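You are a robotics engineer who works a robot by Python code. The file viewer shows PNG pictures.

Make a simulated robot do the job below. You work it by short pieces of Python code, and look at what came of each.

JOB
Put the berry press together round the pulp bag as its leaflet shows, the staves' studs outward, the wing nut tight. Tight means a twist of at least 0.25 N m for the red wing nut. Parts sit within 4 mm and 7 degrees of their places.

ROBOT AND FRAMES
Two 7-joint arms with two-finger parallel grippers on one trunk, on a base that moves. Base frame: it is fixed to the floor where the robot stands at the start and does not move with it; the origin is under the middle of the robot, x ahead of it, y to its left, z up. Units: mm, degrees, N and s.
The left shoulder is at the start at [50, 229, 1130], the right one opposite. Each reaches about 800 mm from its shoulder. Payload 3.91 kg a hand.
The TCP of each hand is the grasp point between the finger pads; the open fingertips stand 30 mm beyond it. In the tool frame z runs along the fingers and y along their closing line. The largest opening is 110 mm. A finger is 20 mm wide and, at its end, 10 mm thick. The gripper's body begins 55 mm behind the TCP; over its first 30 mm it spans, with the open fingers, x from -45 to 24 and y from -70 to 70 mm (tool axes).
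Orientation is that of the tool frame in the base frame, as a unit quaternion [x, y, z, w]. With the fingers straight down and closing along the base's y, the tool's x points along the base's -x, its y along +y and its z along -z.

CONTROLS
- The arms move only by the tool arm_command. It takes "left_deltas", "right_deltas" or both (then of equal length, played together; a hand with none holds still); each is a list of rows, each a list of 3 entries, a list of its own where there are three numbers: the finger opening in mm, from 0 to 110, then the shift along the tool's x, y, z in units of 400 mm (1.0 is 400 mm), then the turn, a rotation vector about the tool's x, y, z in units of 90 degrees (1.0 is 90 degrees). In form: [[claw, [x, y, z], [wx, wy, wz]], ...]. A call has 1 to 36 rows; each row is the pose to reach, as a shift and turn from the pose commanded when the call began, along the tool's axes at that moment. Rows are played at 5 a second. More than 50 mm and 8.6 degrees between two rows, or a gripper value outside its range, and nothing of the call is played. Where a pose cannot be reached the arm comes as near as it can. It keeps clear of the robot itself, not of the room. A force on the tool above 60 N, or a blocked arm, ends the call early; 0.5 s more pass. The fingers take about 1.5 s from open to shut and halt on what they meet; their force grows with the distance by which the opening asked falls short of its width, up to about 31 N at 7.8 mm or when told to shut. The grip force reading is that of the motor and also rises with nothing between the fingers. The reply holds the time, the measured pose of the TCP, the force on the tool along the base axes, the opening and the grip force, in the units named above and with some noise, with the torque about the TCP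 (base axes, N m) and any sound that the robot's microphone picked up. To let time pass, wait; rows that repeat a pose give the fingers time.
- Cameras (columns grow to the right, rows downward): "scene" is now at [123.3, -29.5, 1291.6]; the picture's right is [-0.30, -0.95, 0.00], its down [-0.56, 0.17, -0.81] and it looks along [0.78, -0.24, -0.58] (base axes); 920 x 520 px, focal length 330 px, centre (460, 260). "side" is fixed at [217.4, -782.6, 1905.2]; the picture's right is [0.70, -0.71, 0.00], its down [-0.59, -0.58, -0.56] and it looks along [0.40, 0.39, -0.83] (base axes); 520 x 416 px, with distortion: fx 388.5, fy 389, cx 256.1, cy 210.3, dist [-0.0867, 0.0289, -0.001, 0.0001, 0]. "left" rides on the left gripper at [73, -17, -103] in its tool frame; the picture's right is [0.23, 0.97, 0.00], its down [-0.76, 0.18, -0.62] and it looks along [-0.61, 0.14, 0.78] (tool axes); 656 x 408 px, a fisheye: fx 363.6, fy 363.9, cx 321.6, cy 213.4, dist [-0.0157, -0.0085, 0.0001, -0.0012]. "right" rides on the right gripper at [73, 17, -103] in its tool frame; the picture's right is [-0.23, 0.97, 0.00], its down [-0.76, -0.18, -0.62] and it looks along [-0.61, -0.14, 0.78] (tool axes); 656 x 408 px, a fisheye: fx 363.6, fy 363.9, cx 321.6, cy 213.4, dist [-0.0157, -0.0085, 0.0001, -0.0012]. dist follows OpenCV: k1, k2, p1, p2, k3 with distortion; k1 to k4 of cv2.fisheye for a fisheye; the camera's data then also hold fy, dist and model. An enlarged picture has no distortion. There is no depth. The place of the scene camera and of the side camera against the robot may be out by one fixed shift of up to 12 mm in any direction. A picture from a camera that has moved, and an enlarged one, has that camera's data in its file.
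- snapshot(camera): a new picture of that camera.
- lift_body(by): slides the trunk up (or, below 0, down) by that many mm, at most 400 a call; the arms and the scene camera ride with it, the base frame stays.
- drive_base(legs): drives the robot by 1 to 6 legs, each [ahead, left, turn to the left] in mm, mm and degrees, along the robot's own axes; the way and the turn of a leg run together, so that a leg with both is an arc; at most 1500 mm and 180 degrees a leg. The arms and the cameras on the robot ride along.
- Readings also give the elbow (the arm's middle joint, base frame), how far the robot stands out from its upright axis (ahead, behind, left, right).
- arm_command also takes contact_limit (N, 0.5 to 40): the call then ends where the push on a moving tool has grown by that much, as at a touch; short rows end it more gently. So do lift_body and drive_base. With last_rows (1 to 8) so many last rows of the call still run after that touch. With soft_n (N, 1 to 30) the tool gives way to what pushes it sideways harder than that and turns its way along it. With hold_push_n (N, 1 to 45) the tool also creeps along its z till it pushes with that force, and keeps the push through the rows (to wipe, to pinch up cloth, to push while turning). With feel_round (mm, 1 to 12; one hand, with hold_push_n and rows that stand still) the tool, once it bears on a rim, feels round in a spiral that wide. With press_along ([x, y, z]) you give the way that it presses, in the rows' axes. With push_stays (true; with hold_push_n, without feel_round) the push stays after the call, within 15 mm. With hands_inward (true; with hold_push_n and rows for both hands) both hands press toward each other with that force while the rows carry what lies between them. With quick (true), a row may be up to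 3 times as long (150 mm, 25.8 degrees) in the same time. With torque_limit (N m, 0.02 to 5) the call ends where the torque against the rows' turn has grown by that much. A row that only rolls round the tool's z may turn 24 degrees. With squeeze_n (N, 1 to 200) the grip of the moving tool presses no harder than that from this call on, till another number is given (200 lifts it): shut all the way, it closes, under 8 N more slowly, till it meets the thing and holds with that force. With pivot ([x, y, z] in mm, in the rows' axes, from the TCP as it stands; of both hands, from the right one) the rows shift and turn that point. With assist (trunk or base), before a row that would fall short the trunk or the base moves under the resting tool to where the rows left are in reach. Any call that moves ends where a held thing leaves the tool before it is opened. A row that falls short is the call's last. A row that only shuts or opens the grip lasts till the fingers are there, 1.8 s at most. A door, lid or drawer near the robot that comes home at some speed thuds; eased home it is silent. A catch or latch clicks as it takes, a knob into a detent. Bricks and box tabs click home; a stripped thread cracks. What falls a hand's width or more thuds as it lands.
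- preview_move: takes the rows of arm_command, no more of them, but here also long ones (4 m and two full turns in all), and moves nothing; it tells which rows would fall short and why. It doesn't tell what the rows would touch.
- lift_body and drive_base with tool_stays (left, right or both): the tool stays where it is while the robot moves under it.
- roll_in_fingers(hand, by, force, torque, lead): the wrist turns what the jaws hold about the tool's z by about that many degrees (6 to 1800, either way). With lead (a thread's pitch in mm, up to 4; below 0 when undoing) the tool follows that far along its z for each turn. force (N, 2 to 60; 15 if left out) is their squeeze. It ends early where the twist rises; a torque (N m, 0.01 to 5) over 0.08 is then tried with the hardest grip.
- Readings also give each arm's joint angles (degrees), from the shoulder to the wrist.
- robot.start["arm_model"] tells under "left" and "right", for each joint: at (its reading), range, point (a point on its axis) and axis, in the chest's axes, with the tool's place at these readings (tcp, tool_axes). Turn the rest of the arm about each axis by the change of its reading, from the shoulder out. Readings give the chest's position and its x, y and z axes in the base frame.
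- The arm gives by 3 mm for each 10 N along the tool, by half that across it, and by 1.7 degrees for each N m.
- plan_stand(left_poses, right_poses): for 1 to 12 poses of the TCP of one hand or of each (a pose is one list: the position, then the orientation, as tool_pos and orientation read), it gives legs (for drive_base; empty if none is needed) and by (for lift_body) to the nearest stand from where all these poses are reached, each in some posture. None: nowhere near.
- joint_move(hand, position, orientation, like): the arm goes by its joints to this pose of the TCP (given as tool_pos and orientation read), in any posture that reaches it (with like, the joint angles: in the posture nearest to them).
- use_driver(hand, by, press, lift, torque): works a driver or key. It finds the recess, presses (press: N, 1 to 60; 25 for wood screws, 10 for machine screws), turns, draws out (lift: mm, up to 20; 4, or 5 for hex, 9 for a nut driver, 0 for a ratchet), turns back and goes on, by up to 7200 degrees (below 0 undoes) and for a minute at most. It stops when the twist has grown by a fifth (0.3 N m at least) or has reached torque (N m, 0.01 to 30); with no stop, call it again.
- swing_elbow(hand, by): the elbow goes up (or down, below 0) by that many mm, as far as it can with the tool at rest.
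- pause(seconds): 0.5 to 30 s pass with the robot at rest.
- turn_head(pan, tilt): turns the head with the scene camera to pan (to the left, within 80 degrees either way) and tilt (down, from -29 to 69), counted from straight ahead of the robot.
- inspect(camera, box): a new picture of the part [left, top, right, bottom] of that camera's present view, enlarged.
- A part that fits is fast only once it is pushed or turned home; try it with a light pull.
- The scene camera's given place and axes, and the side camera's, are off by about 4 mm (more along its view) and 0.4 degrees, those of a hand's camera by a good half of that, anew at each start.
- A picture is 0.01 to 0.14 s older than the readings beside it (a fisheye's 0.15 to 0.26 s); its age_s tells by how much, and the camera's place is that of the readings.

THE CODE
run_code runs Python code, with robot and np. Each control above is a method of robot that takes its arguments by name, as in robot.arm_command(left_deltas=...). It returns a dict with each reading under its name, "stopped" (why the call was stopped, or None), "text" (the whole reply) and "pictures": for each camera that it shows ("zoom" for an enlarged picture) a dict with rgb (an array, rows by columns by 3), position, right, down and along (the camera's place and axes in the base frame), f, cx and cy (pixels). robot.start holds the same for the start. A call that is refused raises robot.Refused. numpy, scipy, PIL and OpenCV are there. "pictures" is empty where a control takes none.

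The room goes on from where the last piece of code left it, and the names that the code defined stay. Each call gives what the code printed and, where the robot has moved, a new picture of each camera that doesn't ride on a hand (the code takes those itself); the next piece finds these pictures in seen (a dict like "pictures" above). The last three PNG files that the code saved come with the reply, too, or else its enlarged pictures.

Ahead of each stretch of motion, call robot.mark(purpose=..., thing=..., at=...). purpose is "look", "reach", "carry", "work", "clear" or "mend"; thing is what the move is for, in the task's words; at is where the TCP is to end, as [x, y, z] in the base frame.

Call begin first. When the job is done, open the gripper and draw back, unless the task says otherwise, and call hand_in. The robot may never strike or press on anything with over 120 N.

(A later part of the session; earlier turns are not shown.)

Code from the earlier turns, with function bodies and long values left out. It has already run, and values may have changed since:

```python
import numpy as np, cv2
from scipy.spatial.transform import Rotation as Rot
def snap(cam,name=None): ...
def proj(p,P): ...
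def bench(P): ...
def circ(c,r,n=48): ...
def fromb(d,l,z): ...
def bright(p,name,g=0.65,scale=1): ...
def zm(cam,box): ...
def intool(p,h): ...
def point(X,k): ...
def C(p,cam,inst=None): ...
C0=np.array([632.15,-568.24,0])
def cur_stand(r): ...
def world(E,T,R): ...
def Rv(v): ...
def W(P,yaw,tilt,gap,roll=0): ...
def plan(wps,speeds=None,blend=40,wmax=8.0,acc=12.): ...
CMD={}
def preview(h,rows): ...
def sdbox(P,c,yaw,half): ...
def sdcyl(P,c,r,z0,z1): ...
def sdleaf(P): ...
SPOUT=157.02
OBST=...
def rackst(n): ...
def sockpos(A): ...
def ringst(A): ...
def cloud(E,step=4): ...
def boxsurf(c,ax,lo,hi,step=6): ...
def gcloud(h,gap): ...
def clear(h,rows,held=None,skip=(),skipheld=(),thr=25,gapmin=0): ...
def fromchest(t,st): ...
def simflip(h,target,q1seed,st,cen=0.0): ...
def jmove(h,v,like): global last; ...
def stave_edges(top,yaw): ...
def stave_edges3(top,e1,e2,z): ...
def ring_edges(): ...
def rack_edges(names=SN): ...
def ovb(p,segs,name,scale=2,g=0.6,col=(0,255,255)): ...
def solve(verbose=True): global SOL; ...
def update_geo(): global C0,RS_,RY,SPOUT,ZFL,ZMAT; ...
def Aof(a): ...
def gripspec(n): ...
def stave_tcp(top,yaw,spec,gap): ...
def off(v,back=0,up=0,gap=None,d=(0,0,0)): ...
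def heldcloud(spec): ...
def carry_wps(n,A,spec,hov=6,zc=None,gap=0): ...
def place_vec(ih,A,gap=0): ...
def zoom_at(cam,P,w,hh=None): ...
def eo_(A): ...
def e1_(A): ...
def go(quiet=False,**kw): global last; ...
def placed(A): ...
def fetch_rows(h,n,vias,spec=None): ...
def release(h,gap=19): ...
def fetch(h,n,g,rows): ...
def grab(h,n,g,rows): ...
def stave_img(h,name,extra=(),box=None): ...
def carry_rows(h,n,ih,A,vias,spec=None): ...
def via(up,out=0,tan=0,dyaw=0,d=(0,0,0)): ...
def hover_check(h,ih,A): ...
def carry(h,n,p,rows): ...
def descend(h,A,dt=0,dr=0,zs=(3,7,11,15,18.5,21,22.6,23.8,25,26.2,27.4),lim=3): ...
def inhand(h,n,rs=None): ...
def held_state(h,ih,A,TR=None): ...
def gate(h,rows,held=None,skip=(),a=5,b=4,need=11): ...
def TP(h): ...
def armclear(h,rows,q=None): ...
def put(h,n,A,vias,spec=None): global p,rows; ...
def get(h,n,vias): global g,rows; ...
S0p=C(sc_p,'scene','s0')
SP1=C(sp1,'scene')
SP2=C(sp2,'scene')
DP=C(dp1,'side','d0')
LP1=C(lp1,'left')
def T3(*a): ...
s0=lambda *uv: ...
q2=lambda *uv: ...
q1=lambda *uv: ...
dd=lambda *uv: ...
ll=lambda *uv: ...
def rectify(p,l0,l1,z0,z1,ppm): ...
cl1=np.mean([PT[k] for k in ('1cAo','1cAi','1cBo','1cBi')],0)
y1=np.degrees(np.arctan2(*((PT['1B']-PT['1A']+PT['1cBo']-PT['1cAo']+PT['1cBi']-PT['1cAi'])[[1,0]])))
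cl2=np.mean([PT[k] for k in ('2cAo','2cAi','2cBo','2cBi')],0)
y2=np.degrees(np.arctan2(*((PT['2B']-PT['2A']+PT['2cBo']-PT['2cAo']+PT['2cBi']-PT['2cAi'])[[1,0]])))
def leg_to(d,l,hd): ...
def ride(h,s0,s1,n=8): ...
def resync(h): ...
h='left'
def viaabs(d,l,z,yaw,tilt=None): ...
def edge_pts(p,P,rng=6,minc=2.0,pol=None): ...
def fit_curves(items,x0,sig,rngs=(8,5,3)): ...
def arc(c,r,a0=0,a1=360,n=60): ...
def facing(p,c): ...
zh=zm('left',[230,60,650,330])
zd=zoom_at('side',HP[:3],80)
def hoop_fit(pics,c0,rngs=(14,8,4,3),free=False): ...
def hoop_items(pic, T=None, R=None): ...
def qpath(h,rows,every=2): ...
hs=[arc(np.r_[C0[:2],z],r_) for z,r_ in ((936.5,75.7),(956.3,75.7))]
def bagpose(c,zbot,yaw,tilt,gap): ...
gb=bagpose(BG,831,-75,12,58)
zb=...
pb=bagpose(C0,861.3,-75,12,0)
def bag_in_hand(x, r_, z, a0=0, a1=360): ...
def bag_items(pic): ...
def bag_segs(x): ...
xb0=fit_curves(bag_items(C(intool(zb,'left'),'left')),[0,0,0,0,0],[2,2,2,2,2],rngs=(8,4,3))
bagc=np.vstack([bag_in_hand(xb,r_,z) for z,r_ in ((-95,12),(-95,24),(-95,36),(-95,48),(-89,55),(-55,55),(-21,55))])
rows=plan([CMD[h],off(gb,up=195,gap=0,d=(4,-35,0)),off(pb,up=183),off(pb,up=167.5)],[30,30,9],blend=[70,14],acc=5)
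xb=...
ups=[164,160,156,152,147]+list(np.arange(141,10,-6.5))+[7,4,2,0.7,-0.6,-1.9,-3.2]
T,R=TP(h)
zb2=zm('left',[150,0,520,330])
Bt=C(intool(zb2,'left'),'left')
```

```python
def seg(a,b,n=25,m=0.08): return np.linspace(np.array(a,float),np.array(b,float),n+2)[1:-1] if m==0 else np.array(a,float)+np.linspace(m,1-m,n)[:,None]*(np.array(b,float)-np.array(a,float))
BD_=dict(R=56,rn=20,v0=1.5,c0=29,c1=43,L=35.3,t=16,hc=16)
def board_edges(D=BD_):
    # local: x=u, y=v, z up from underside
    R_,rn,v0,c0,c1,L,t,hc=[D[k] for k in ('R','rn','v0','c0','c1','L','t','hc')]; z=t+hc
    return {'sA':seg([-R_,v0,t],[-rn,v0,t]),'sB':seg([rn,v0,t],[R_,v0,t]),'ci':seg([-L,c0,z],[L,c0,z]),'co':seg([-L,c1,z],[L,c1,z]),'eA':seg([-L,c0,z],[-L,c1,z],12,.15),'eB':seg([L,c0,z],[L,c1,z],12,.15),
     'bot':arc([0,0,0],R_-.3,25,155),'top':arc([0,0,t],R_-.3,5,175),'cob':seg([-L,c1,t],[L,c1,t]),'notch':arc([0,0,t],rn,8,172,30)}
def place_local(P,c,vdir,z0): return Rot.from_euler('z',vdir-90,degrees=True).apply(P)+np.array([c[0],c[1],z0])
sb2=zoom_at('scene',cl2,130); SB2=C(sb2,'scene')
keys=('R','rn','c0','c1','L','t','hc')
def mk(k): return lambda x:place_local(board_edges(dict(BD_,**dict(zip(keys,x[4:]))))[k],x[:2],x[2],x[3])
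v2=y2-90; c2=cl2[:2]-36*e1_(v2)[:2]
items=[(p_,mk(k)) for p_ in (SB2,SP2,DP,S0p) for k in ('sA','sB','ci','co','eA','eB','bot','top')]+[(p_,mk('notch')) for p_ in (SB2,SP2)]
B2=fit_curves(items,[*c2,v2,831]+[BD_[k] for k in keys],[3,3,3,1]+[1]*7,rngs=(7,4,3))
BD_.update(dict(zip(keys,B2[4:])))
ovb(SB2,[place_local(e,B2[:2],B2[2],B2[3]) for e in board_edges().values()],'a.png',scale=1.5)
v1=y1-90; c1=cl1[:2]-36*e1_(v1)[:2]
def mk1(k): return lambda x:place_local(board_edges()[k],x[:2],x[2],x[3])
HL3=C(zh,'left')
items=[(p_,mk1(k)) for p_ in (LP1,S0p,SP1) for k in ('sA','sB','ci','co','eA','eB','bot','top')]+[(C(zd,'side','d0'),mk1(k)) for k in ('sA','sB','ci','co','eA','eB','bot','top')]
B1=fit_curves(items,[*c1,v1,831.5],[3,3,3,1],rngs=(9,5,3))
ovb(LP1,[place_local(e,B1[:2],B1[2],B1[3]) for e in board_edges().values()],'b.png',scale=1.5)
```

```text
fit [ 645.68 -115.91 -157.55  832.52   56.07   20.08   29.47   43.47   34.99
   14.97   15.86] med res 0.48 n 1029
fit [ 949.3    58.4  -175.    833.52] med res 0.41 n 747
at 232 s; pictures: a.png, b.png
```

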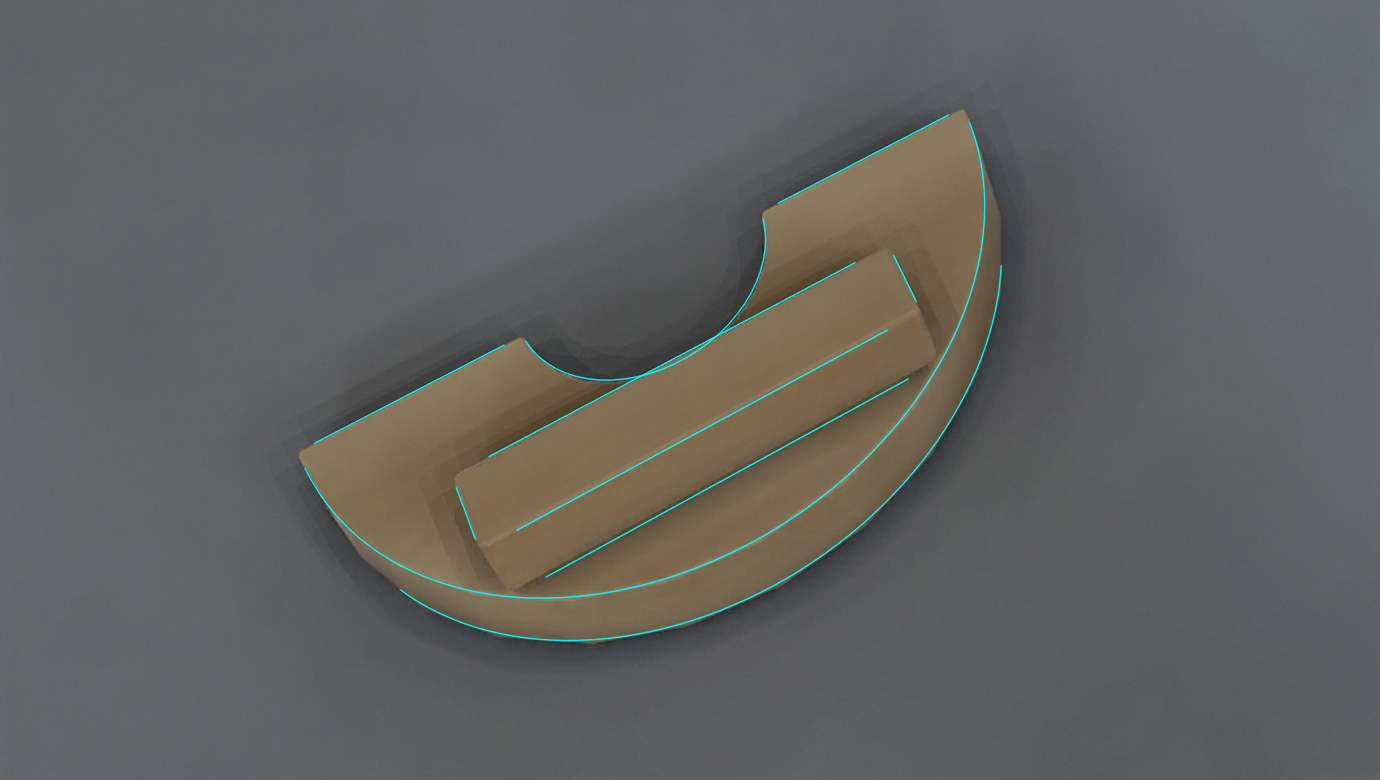

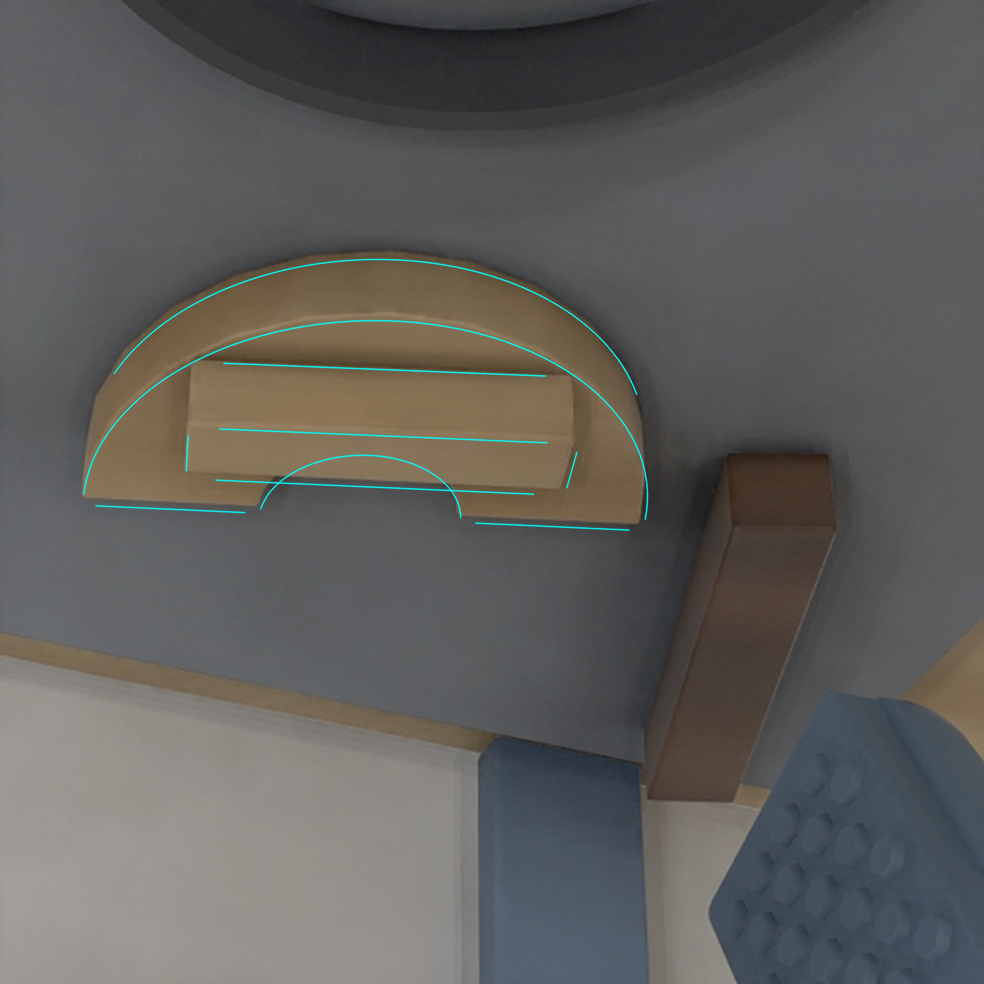

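```python
BD_.update(t=16,hc=16,c0=29.3,c1=43.3,L=35,R=56,rn=20); VC=36.3
OBST['bagset']=lambda P:np.minimum(sdcyl(P,C0,54.5,860,940.3),sdcyl(P,C0,18,860,955.3))
OBST['rod']=lambda P:np.minimum(sdcyl(P,C0,8,860,1016),sdcyl(P,C0,5.5,860,1020.8))
g2_=W(np.r_[B2[:2],879.5]+VC*e1_(B2[2]),B2[2]-90,0,32)
VF=SPOUT-180
p2=W(np.r_[C0[:2],940.3+48]+VC*e1_(VF),VF-90,0,0)
v=off(CMD[h],gap=48)
rowsA=plan([v,off(v,up=92),W(fromb(670,-250,1040),-150,5,40),off(g2_,up=80),off(g2_,up=24)],[28,40,40,16],blend=[22,70,40],acc=8)
rowsB=plan([off(g2_,gap=0),off(g2_,up=70,gap=0),W(fromb(765,-280,1050),-150,0,0),off(p2,up=55,d=e1_(VF)*22),off(p2,up=40)],[22,40,30,14],blend=[40,70,15],acc=8)
qpath(h,np.vstack([rowsA,[g2_],rowsB,[p2]]),4); gate(h,rowsA,a=6,b=3,need=8)
```

```text
0 [ 712. -453.  979.] [-75.  12.] [ 75.  16. -80.  79.  69. -82.  26.] dq 1.0 0.0
4 [ 710. -444. 1061.] [-78.  12.] [ 82.  18. -76.  82.  76. -90.  24.] dq 3.0 0.0
8 [ 693. -363. 1054.] [-108.    9.] [ 81.  31. -76.  98.  84. -91.  -4.] dq 7.0 0.0
12 [ 676. -280. 1043.] [-139.    6.] [ 80.  45. -78. 111.  88. -92. -34.] dq 8.0 0.0
16 [ 661. -204. 1023.] [-170.    4.] [ 78.  58. -80. 123.  88. -92. -66.] dq 8.0 0.0
20 [ 646. -134.  998.] [-201.    2.] [  74.   71.  -83.  132.   83.  -88. -101.] dq 9.0 0.0
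24 [632. -64. 972.] [-232.    1.] [  69.   87.  -87.  139.   76.  -80. -140.] dq 10.0 0.0
28 [625. -30. 922.] [-248.    0.] [  62.   92.  -93.  138.   67.  -69. -159.] dq 3.0 0.0
32 [625. -30. 885.] [-248.    0.] [  58.   89.  -96.  133.   61.  -64. -156.] dq 1.0 0.0
36 [638. -53. 958.] [-238.    0.] [  66.   89.  -87.  138.   74.  -76. -149.] dq 7.0 0.0
40 [ 682. -132.  991.] [-208.    0.] [  72.   71.  -81.  127.   81.  -87. -113.] dq 9.0 0.0
44 [ 727. -213. 1023.] [-176.    0.] [ 78.  54. -78. 111.  84. -94. -81.] dq 7.0 0.0
48 [ 764. -311. 1047.] [-145.    0.] [ 83.  35. -79.  89.  84. -97. -53.] dq 7.0 0.0
52 [ 770. -429. 1045.] [-121.    0.] [ 85.  12. -81.  60.  82. -95. -35.] dq 9.0 0.0
56 [ 750. -467. 1028.] [-113.    0.] [ 85.   4. -82.  52.  81. -93. -26.] dq 2.0 0.0
gate True 31 {'rod': (16.0, 0.0), 'r157': (24.2, 0.0), 'r127': (18.0, 0.0), 'r97': (23.1, 0.0), 'r-53': (24.2, 0.0), 'r-83': (19.8, 0.0), 'r-113': (19.0, 0.0), 'bagset': (6.1, 0.5), 'board2': (10.1, 30.0)} mid {} every row is in reach
at 232 s; pictures: scene, side
```

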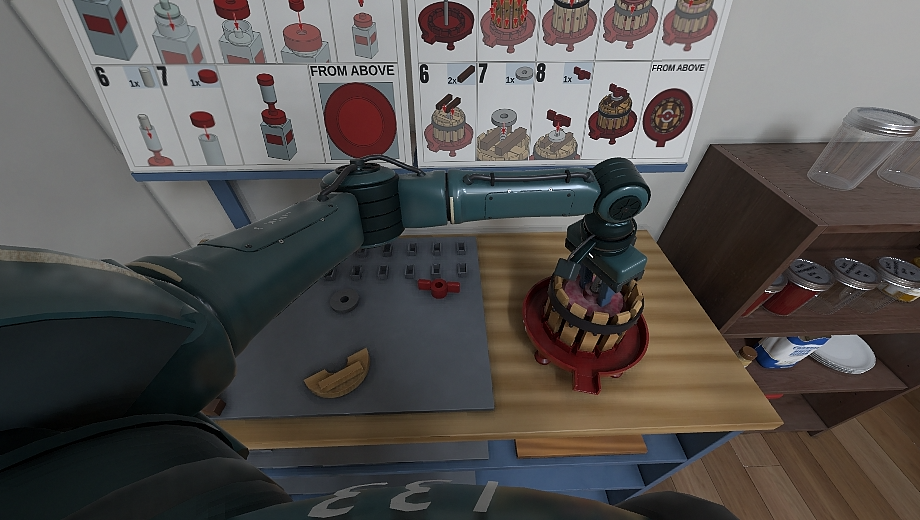

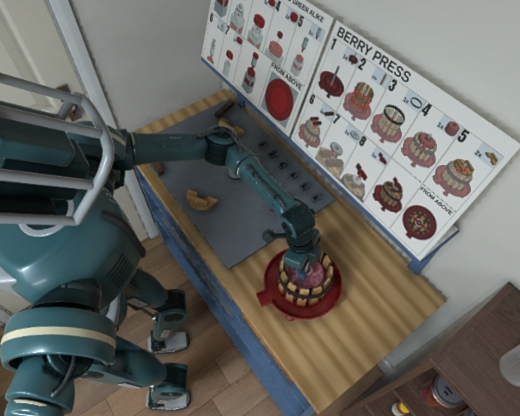

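```python
robot.mark(purpose='clear',thing='pulp bag',at=off(v,up=90)[:3].tolist()); release(h,48)
robot.mark(purpose='reach',thing='half board',at=g2_[:3].tolist()); r=go(left=np.vstack([rowsA,rowsA[-1:]]))
zb=zm('left',[130,20,520,330]); ZB=C(zb,'left')
B2h=fit_curves([(ZB,mk1(k)) for k in ('sA','sB','ci','co','eA','eB','top','notch')],[*B2[:3],831.5],[2,2,2,.7],rngs=(9,5,3))
ovb(ZB,[place_local(e,B2h[:2],B2h[2],B2h[3]) for e in board_edges().values()],'a.png',scale=1.5)
zs2=zoom_at('scene',np.r_[C0[:2],940],200); ovb(C(zs2,'scene'),[arc(np.r_[C0[:2],955.3],18),arc(np.r_[C0[:2],940.3],48)],'b.png',scale=1.3)
```

```text
t=238.8 n=32 left pose [ 611.2  -129.1   904.5  -247.41   -0.03    0.16] err [-0.93  0.67  1.    0.14 -0.03  0.16] F [0.1, -0.4, -0.2] M [0.02, 0.01, -0.02] gap 31.6 0.1 q [53.6, 90.5, -88.4, 135.5, 63.8, -66.1, -157.4]
fit [ 647.06 -116.39 -157.61  830.29] med res 0.36 n 151
at 239 s; pictures: scene, side, a.png, b.png
```

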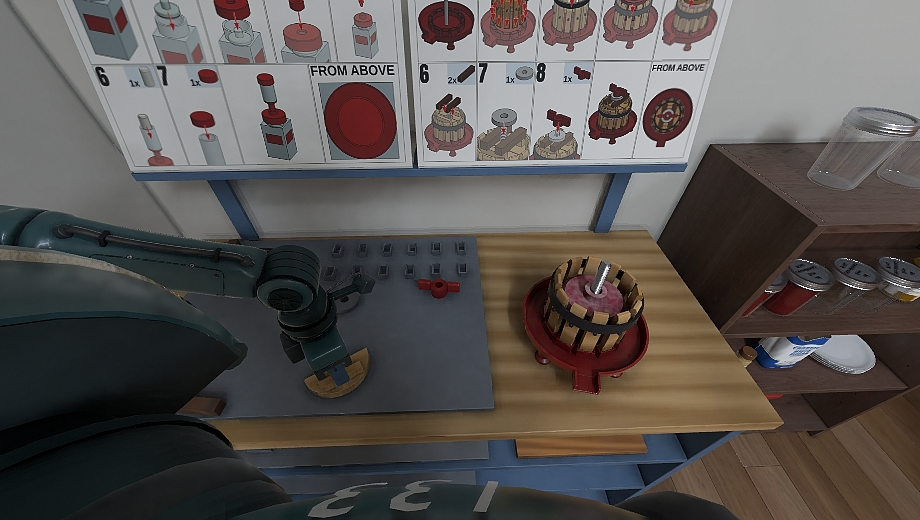

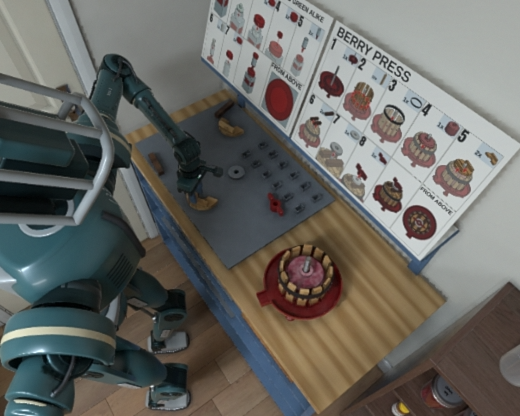

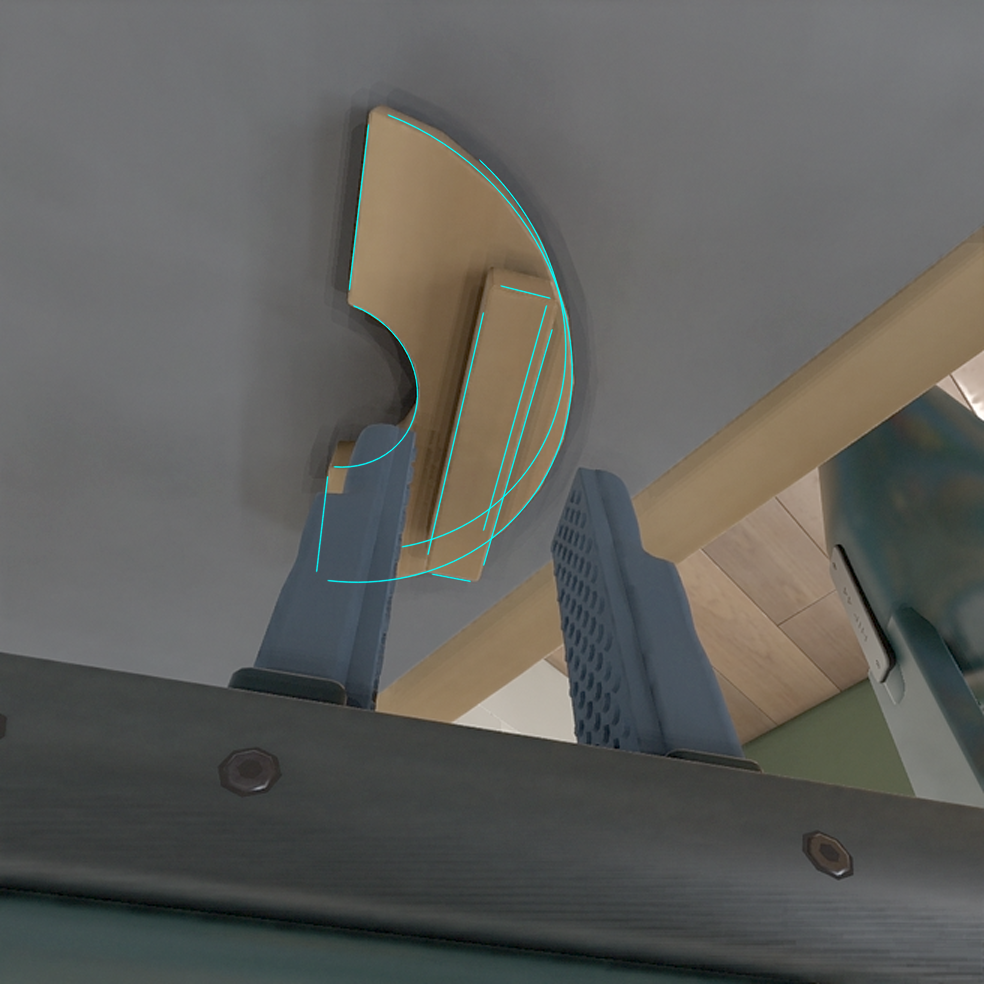

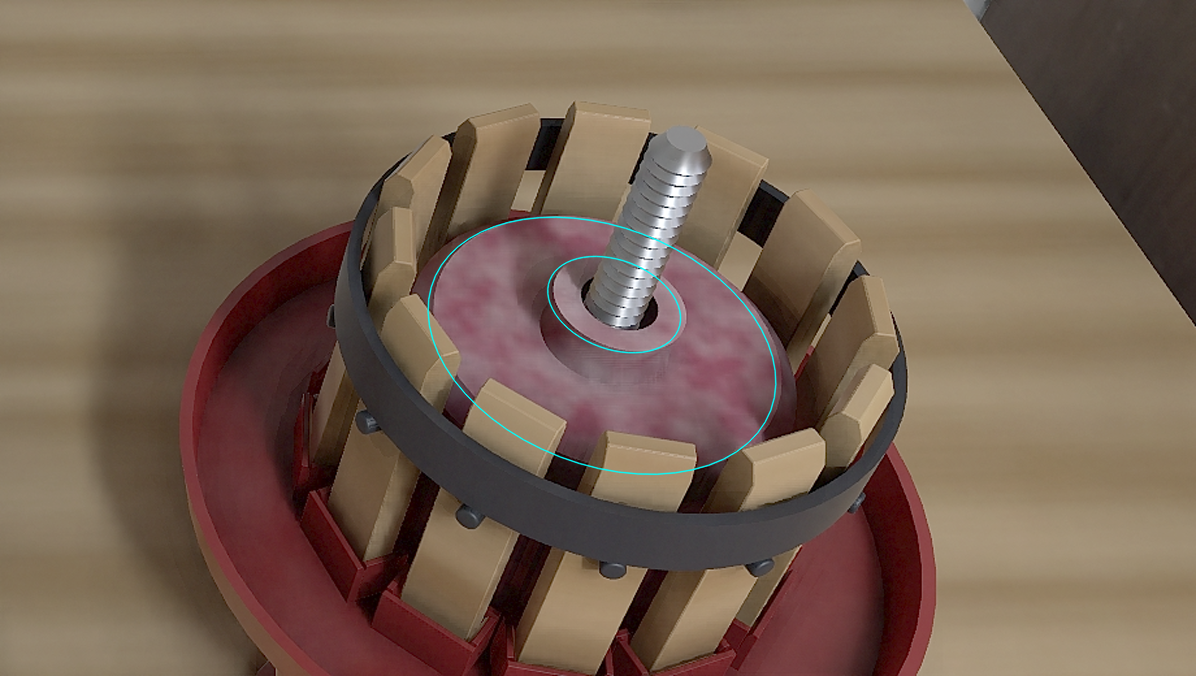

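```python
h='left'
g2_=g2_.copy(); g2_[:2]+=np.array([0.7,-0.3])
rows=[off(g2_,up=u) for u in (19,14,9,5,2,0)]
r=go(left=rows,contact_limit=4)
print(r['stopped'])
if not r['stopped']:
    r=go(left=[off(g2_,gap=0)])
    bright(snap('left'),'a.png',1.5)
```

```text
t=240.3 n=6 left pose [ 613.4  -131.2   881.1  -247.41   -0.03    0.16] err [ 0.57 -1.13  1.6   0.14 -0.03  0.16] F [-0.2, 0.4, -0.2] M [0.0, 0.0, 0.03] gap 31.6 0.0 q [51.1, 87.8, -90.1, 132.4, 60.4, -63.4, -156.1]
None
t=241.1 n=1 left pose [ 613.3  -131.2   881.   -247.41   -0.03    0.16] err [ 0.47 -1.13  1.5   0.14 -0.03  0.16] F [-0.6, 0.0, 0.6] M [0.0, -0.01, -0.01] gap 13.1 31.1 q [51.1, 87.8, -90.1, 132.4, 60.4, -63.4, -156.2]
at 241 s; pictures: scene, side, a.png
```

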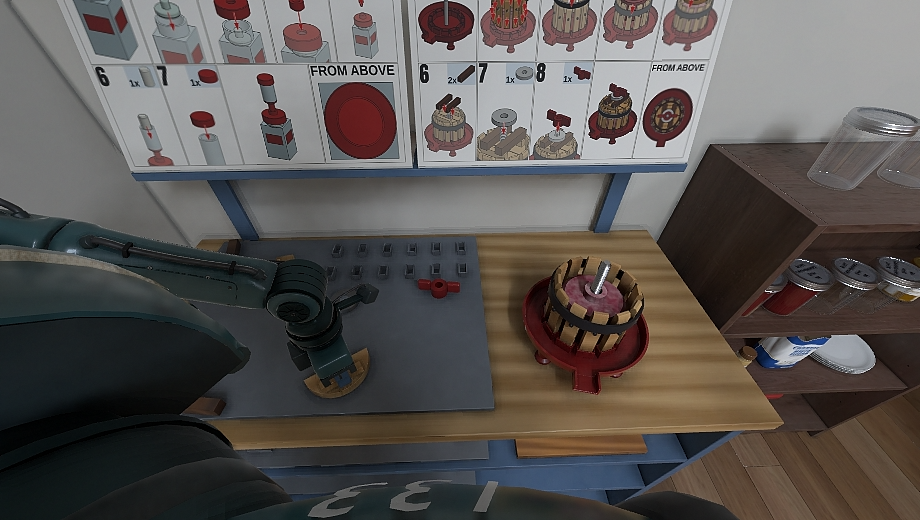

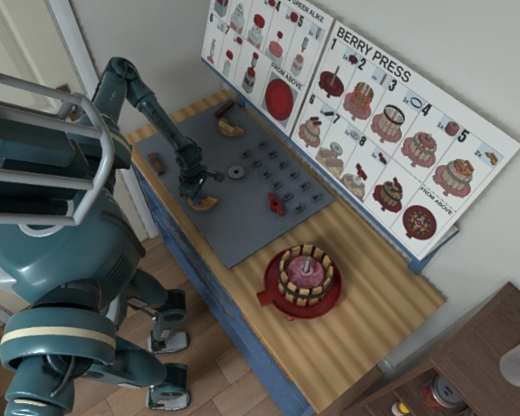

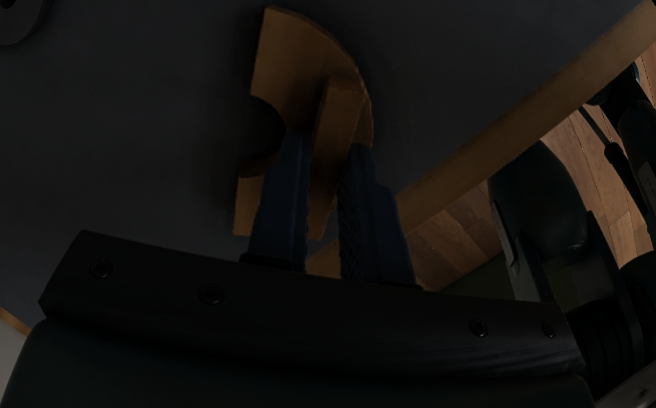

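```python
def incmd(p,h,v=None):
    v=CMD[h] if v is None else v; q=C(intool(p,h),h); R=Rv(v); q=dict(q)
    q['position']=v[:3]+R@np.array(q['position'])
    for k in ('right','down','along'): q[k]=R@np.array(q[k])
    return q
ph=snap('left'); pc=incmd(ph,'left')
def gam(p,g=0.6):
    q=dict(p); q['rgb']=(255*(p['rgb']/255.)**g).astype(np.uint8); return q
x0=[646.4,-116.2,-157.55,830.5]
E=board_edges()
ovb(pc,[place_local(E[k],x0[:2],x0[2],x0[3]) for k in E],'a.png',2)
uv=proj(pc,np.array([[630,-120,850]]))[0]; print(uv)
pz=zm('left',[200,0,420,250]); pzc=incmd(pz,'left')
ovb(pzc,[place_local(E[k],x0[:2],x0[2],x0[3]) for k in E],'b.png',1)
```

```text
[276.31 154.31]
at 241 s; pictures: a.png, b.png
```

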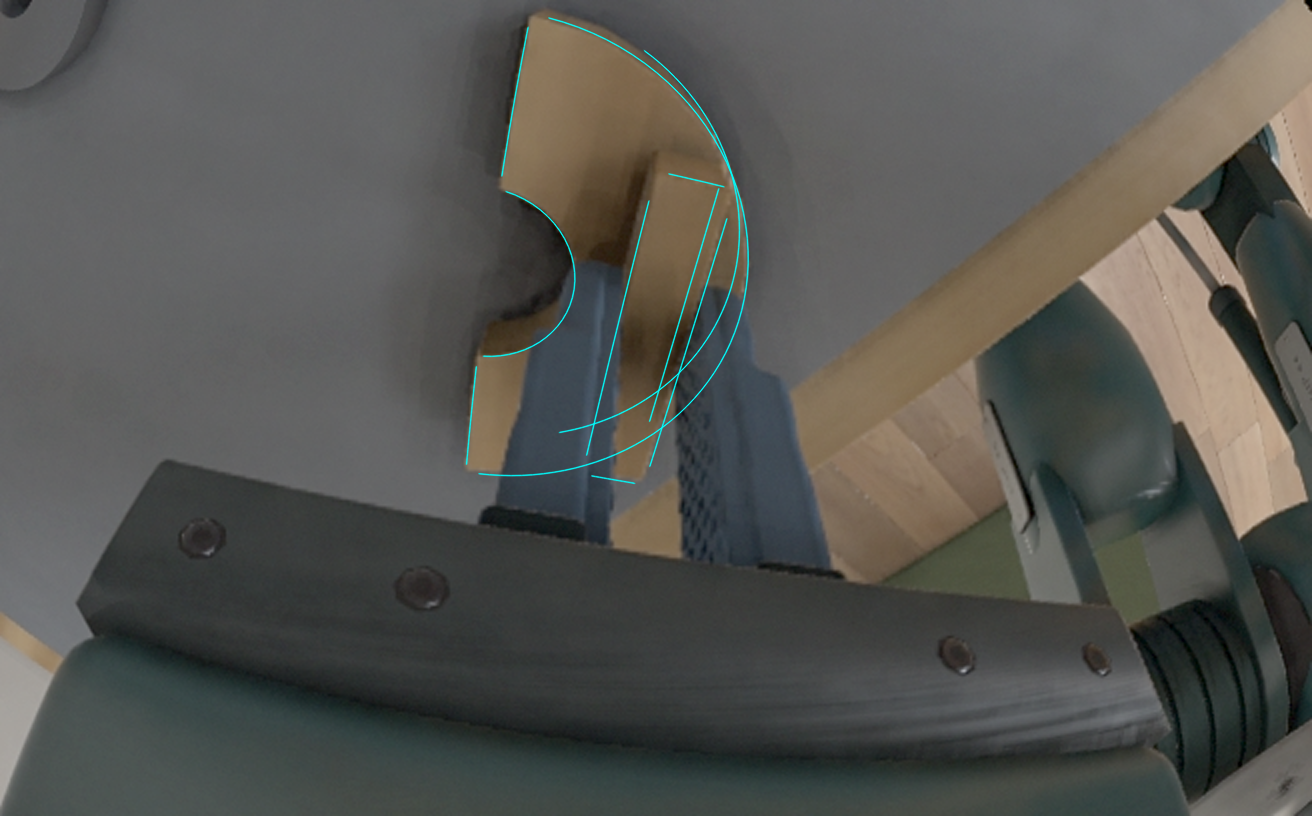

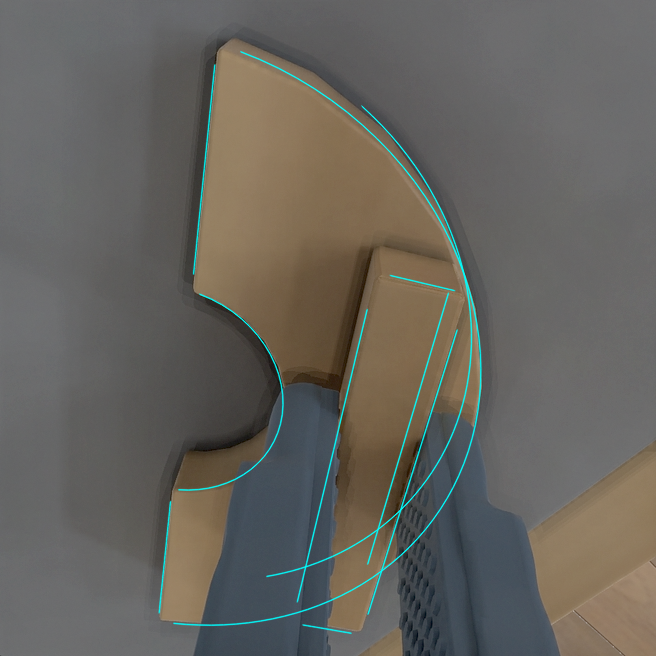

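```python
OBST.pop('board2',None)
def board_cloud():
    E=board_edges(); pts=[]
    for z in (0,8,16):
        pts+= [arc([0,0,z],56,1.5,178.5,30),arc([0,0,z],20,4,176,12),seg([-56,1.5,z],[-20,1.5,z],8,0),seg([20,1.5,z],[56,1.5,z],8,0)]
    pts+=[arc([0,0,0],r_,3,177,20) for r_ in (30,40,48)]
    pts+=[E[k] for k in ('ci','co','eA','eB')]
    return np.vstack(pts)
bc=board_cloud()
heldB=(place_local(bc,[646.3,-116.1],-157.55,831)-CMD['left'][:3])@Rv(CMD['left'])
g=CMD['left'].copy()
cB=(np.array([646.3,-116.1,831])-g[:3])@Rv(g); print('disc centre in tool',cB)
VF=SPOUT-180
p2=W([0,0,0],VF-90,0,0); p2[:3]=np.r_[C0[:2],940.3]+e1_(VF)*0.5-Rv(p2)@cB
print(p2)
rowsB=plan([off(g,gap=0),off(g,up=70,gap=0),W(fromb(765,-280,1050),-150,0,0),off(p2,up=55,d=e1_(VF)*22),off(p2,up=40)],[22,40,30,14],blend=[40,70,15],acc=8)
ok=gate('left',rowsB,heldB,need=7)
print(armclear('left',rowsB))
print(clear('left',[off(p2,up=40,gap=14),off(p2,up=20,gap=14),off(p2,gap=14),off(p2,gap=19)],heldB))
```

```text
disc centre in tool [ -0.13 -36.27  48.5 ]
[ 665.42 -581.82  988.8  -112.96    0.      0.      0.  ]
gate False 25 {'mat': (24.4, 0.0), 'held:mat': (5.9, 0.0), 'held:rod': (-2.2, 20.0), 'held:r157': (10.4, 24.0), 'held:r127': (10.3, 24.0), 'held:r97': (10.3, 24.0), 'held:r67': (10.3, 24.0), 'held:r37': (10.3, 24.0), 'held:r7': (10.3, 24.0), 'held:r-23': (10.4, 24.0), 'rod': (14.2, 24.0), 'held:hoopset': (23.3, 24.0), 'held:r-173': (24.5, 24.0), 'held:r-53': (24.5, 24.0)} mid {'held:r157': (26.3, 15.0), 'held:r-173': (27.9, 13.0), 'held:r127': (26.0, 15.0), 'held:rod': (-2.2, 15.0), 'held:r97': (26.0, 15.0), 'held:r67': (26.4, 15.0)} every row is in reach
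({}, 6, array([ 83.,   4., -78.,  52.,  77., -95., -27.]), array([ 663., -180., 1200.]))
{'rod': (4.3, 3.0), 'held:rod': (12.0, 0.0), 'held:r157': (4.1, 0.5), 'held:r127': (3.9, 3.0), 'held:r97': (3.7, 0.5), 'held:r67': (3.7, 3.0), 'held:r37': (3.7, 0.5), 'held:r7': (3.9, 3.0), 'held:r-23': (4.1, 0.5), 'held:r-173': (22.5, 0.5), 'held:r-53': (22.5, 0.5), 'held:hoopset': (15.0, 0.5), 'r97': (10.5, 3.0), 'r67': (3.8, 3.0), 'r37': (10.7, 3.0), 'held:bagset': (0.0, 2.0), 'hoopset': (14.3, 3.0), 'bagset': (3.5, 3.0)}
at 241 s; pictures: scene, side
```

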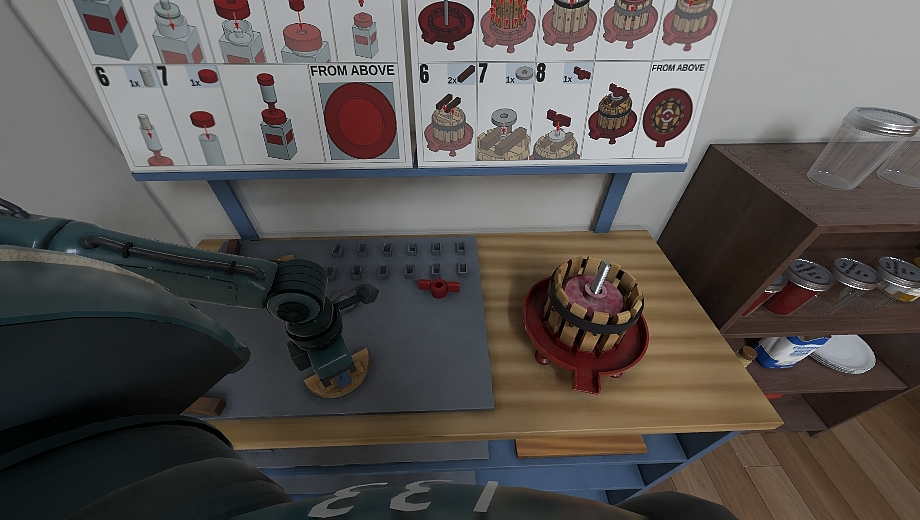

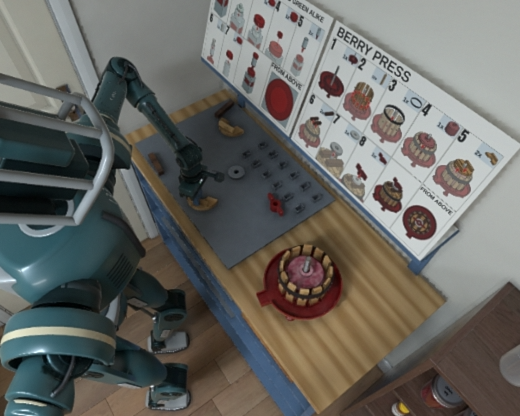

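```python
print(bench(p2[:3]),bench(np.r_[C0[:2],0]),bench(g[:3]))
res=[]
for (d,l,z,yw) in [(765,-280,1050,-130),(780,-290,1050,-125),(790,-300,1050,-122),(790,-300,1050,-130),(800,-310,1050,-125)]:
  for out,up in [(22,55),(32,55),(40,55)]:
    rw=plan([off(g,gap=0),off(g,up=70,gap=0),W(fromb(d,l,z),yw,0,0),off(p2,up=up,d=e1_(VF)*out),off(p2,up=40)],[22,40,30,14],blend=[40,70,15],acc=8)
    cl=clear('left',rw[5:],heldB,gapmin=13,thr=60)
    print((d,l,z,yw,out,up),len(rw),{k:v for k,v in cl.items() if k in('held:rod','shelf','rod')},armclear('left',rw)[:2])
```

```text
[ 750.37 -467.16  988.8 ] [ 714.62 -458.57    0.  ] [625.77 -29.76 879.5 ]
(765, -280, 1050, -130, 22, 55) 27 {'shelf': (54.3, 18.0), 'held:rod': (-1.0, 16.5), 'rod': (12.4, 21.0)} ({}, 6)
(765, -280, 1050, -130, 32, 55) 28 {'shelf': (46.3, 19.0), 'held:rod': (2.9, 17.0), 'rod': (12.4, 22.0)} ({}, 6)
(765, -280, 1050, -130, 40, 55) 28 {'shelf': (39.1, 18.0), 'held:rod': (8.0, 16.5), 'rod': (12.4, 22.0)} ({}, 6)
(780, -290, 1050, -125, 22, 55) 27 {'shelf': (49.4, 14.0), 'held:rod': (3.1, 16.5), 'rod': (12.4, 21.0)} ({}, 6)
(780, -290, 1050, -125, 32, 55) 28 {'shelf': (44.6, 18.0), 'held:rod': (8.3, 17.0), 'rod': (12.4, 22.0)} ({}, 6)
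(780, -290, 1050, -125, 40, 55) 29 {'shelf': (37.7, 19.0), 'held:rod': (12.0, 23.0), 'rod': (12.4, 23.0)} ({}, 6)
(790, -300, 1050, -122, 22, 55) 27 {'shelf': (42.7, 14.0), 'held:rod': (6.7, 16.5), 'rod': (12.4, 21.0)} ({}, 6)
(790, -300, 1050, -122, 32, 55) 28 {'shelf': (40.1, 15.0), 'held:rod': (12.0, 22.0), 'rod': (12.4, 22.0)} ({}, 6)
(790, -300, 1050, -122, 40, 55) 29 {'shelf': (37.0, 19.0), 'held:rod': (12.0, 23.0), 'rod': (12.4, 23.0)} ({}, 6)
(790, -300, 1050, -130, 22, 55) 27 {'shelf': (43.0, 14.0), 'held:rod': (4.0, 16.5), 'rod': (12.4, 21.0)} ({}, 6)
(790, -300, 1050, -130, 32, 55) 27 {'shelf': (40.2, 14.0), 'held:rod': (10.3, 16.0), 'rod': (12.4, 21.0)} ({}, 6)
(790, -300, 1050, -130, 40, 55) 28 {'shelf': (36.9, 18.0), 'held:rod': (12.0, 22.0), 'rod': (12.4, 22.0)} ({}, 6)
(800, -310, 1050, -125, 22, 55) 27 {'shelf': (36.1, 14.0), 'held:rod': (8.8, 16.5), 'rod': (12.4, 21.0)} ({}, 6)
(800, -310, 1050, -125, 32, 55) 27 {'shelf': (34.0, 14.0), 'held:rod': (12.0, 21.0), 'rod': (12.4, 21.0)} ({}, 6)
(800, -310, 1050, -125, 40, 55) 28 {'shelf': (32.1, 15.0), 'held:rod': (12.0, 22.0), 'rod': (12.4, 22.0)} ({}, 6)
at 241 s; pictures: none, as the robot has not moved
```

```python
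rowsB=plan([off(g,gap=0),off(g,up=70,gap=0),W(fromb(792,-300,1055),-128,0,0),off(p2,up=58,d=e1_(VF)*42),off(p2,up=41)],[22,40,30,14],blend=[40,70,18],acc=8)
qpath('left',rowsB,2)
ok=gate('left',rowsB,heldB,need=11)
if ok:
    robot.mark(purpose='carry',thing='half board',at=p2[:3].round(1).tolist())
    r=go(left=list(rowsB)+[rowsB[-1]])
    ph=snap('left'); pc=incmd(ph,'left')
    rod=[circ(np.r_[C0[:2],z],8,30) for z in (955,1018)]+[circ(np.r_[C0[:2],955.3],18,40),circ(np.r_[C0[:2],971],60,80)]
    c_=CMD['left'][:3]+Rv(CMD['left'])@cB
    ovb(pc,rod+[place_local(E[k],c_,VF,c_[2]) for k in ('sA','sB','notch','top')],'a.png',2)
```

```text
0 [626. -30. 885.] [-248.    0.] [  51.   88.  -90.  133.   61.  -64. -157.] dq 1.0 0.0
2 [626. -30. 919.] [-247.    0.] [  54.   92.  -86.  137.   66.  -68. -158.] dq 3.0 0.0
4 [639. -51. 957.] [-238.    0.] [  59.   90.  -81.  137.   74.  -76. -149.] dq 7.0 0.0
6 [660. -85. 971.] [-223.    0.] [  62.   81.  -78.  133.   77.  -82. -132.] dq 9.0 0.0
8 [ 682. -121.  985.] [-207.    0.] [  65.   73.  -75.  127.   79.  -87. -114.] dq 8.0 0.0
10 [ 703. -156.  999.] [-192.    0.] [ 68.  65. -74. 121.  80. -91. -98.] dq 8.0 0.0
12 [ 725. -192. 1013.] [-176.    0.] [ 71.  58. -73. 113.  81. -95. -83.] dq 8.0 0.0
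14 [ 747. -227. 1027.] [-160.    0.] [ 74.  50. -73. 105.  81. -97. -69.] dq 7.0 0.0
16 [ 769. -264. 1040.] [-145.    0.] [ 77.  43. -73.  95.  81. -99. -55.] dq 7.0 0.0
18 [ 786. -315. 1050.] [-130.    0.] [ 80.  33. -74.  82.  80. -99. -43.] dq 7.0 0.0
20 [ 792. -376. 1051.] [-122.    0.] [ 83.  21. -75.  68.  79. -98. -37.] dq 7.0 0.0
22 [ 791. -435. 1049.] [-117.    0.] [ 85.   8. -77.  50.  78. -96. -36.] dq 10.0 0.0
24 [ 780. -474. 1042.] [-113.    0.] [ 86.  -1. -77.  38.  77. -94. -35.] dq 2.0 0.0
26 [ 756. -468. 1032.] [-113.    0.] [ 83.   3. -78.  50.  77. -94. -28.] dq 5.0 0.0
gate True 28 {'mat': (24.4, 0.0), 'held:mat': (5.9, 0.0), 'held:rod': (12.0, 27.0), 'held:r127': (11.3, 27.0), 'held:r97': (11.2, 27.0), 'held:r67': (11.2, 27.0), 'held:r37': (11.2, 27.0), 'held:r7': (11.3, 27.0), 'held:r157': (11.3, 27.0), 'held:r-23': (11.3, 27.0), 'rod': (14.3, 27.0), 'held:r-173': (24.9, 27.0), 'held:r-53': (24.9, 27.0), 'held:hoopset': (24.3, 27.0)} mid {'held:rod': (18.3, 16.5), 'held:r127': (28.2, 18.0), 'held:r97': (28.2, 18.0), 'held:r67': (28.2, 18.0), 'held:r37': (28.2, 18.0), 'held:r7': (28.8, 18.0)} every row is in reach
t=247.2 n=29 left pose [ 664.2  -582.5  1030.1  -113.26    0.06   -0.1 ] err [-1.22 -0.68  0.3  -0.29  0.06 -0.1 ] F [1.2, -0.8, -0.4] M [0.02, -0.03, -0.04] gap 13.1 31.1 q [82.4, 3.8, -76.8, 51.9, 76.2, -95.2, -27.1]
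at 247 s; pictures: scene, side, a.png
```

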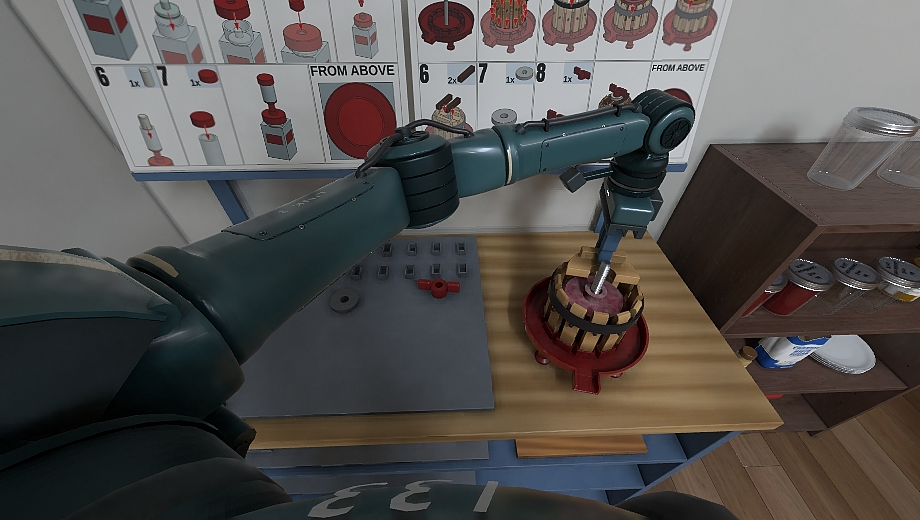

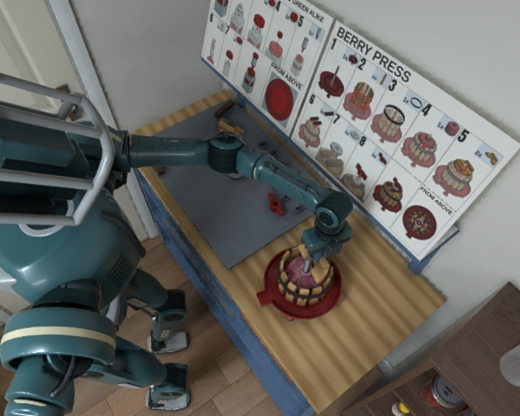

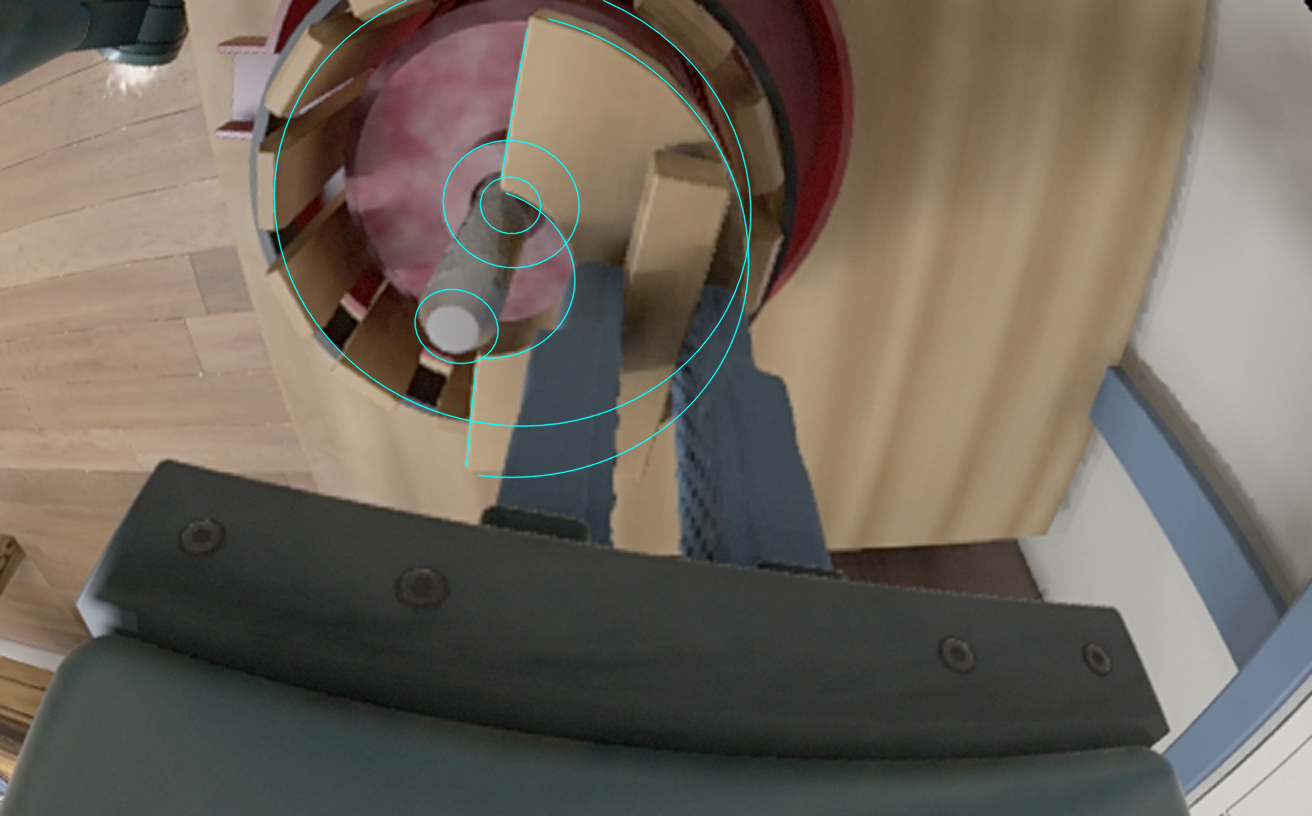

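```python
pz=zm('left',[110,0,410,240]); pzc=incmd(pz,'left')
ovb(pzc,rod+[circ(np.r_[C0[:2],1020.8],5,30)],'a.png',1.5,0.8)
pz=zoom_at('scene',np.r_[C0[:2],975],150); ovb(C(pz,'scene'),rod,'b.png',1,0.8)
```

```text
at 247 s; pictures: a.png, b.png
```

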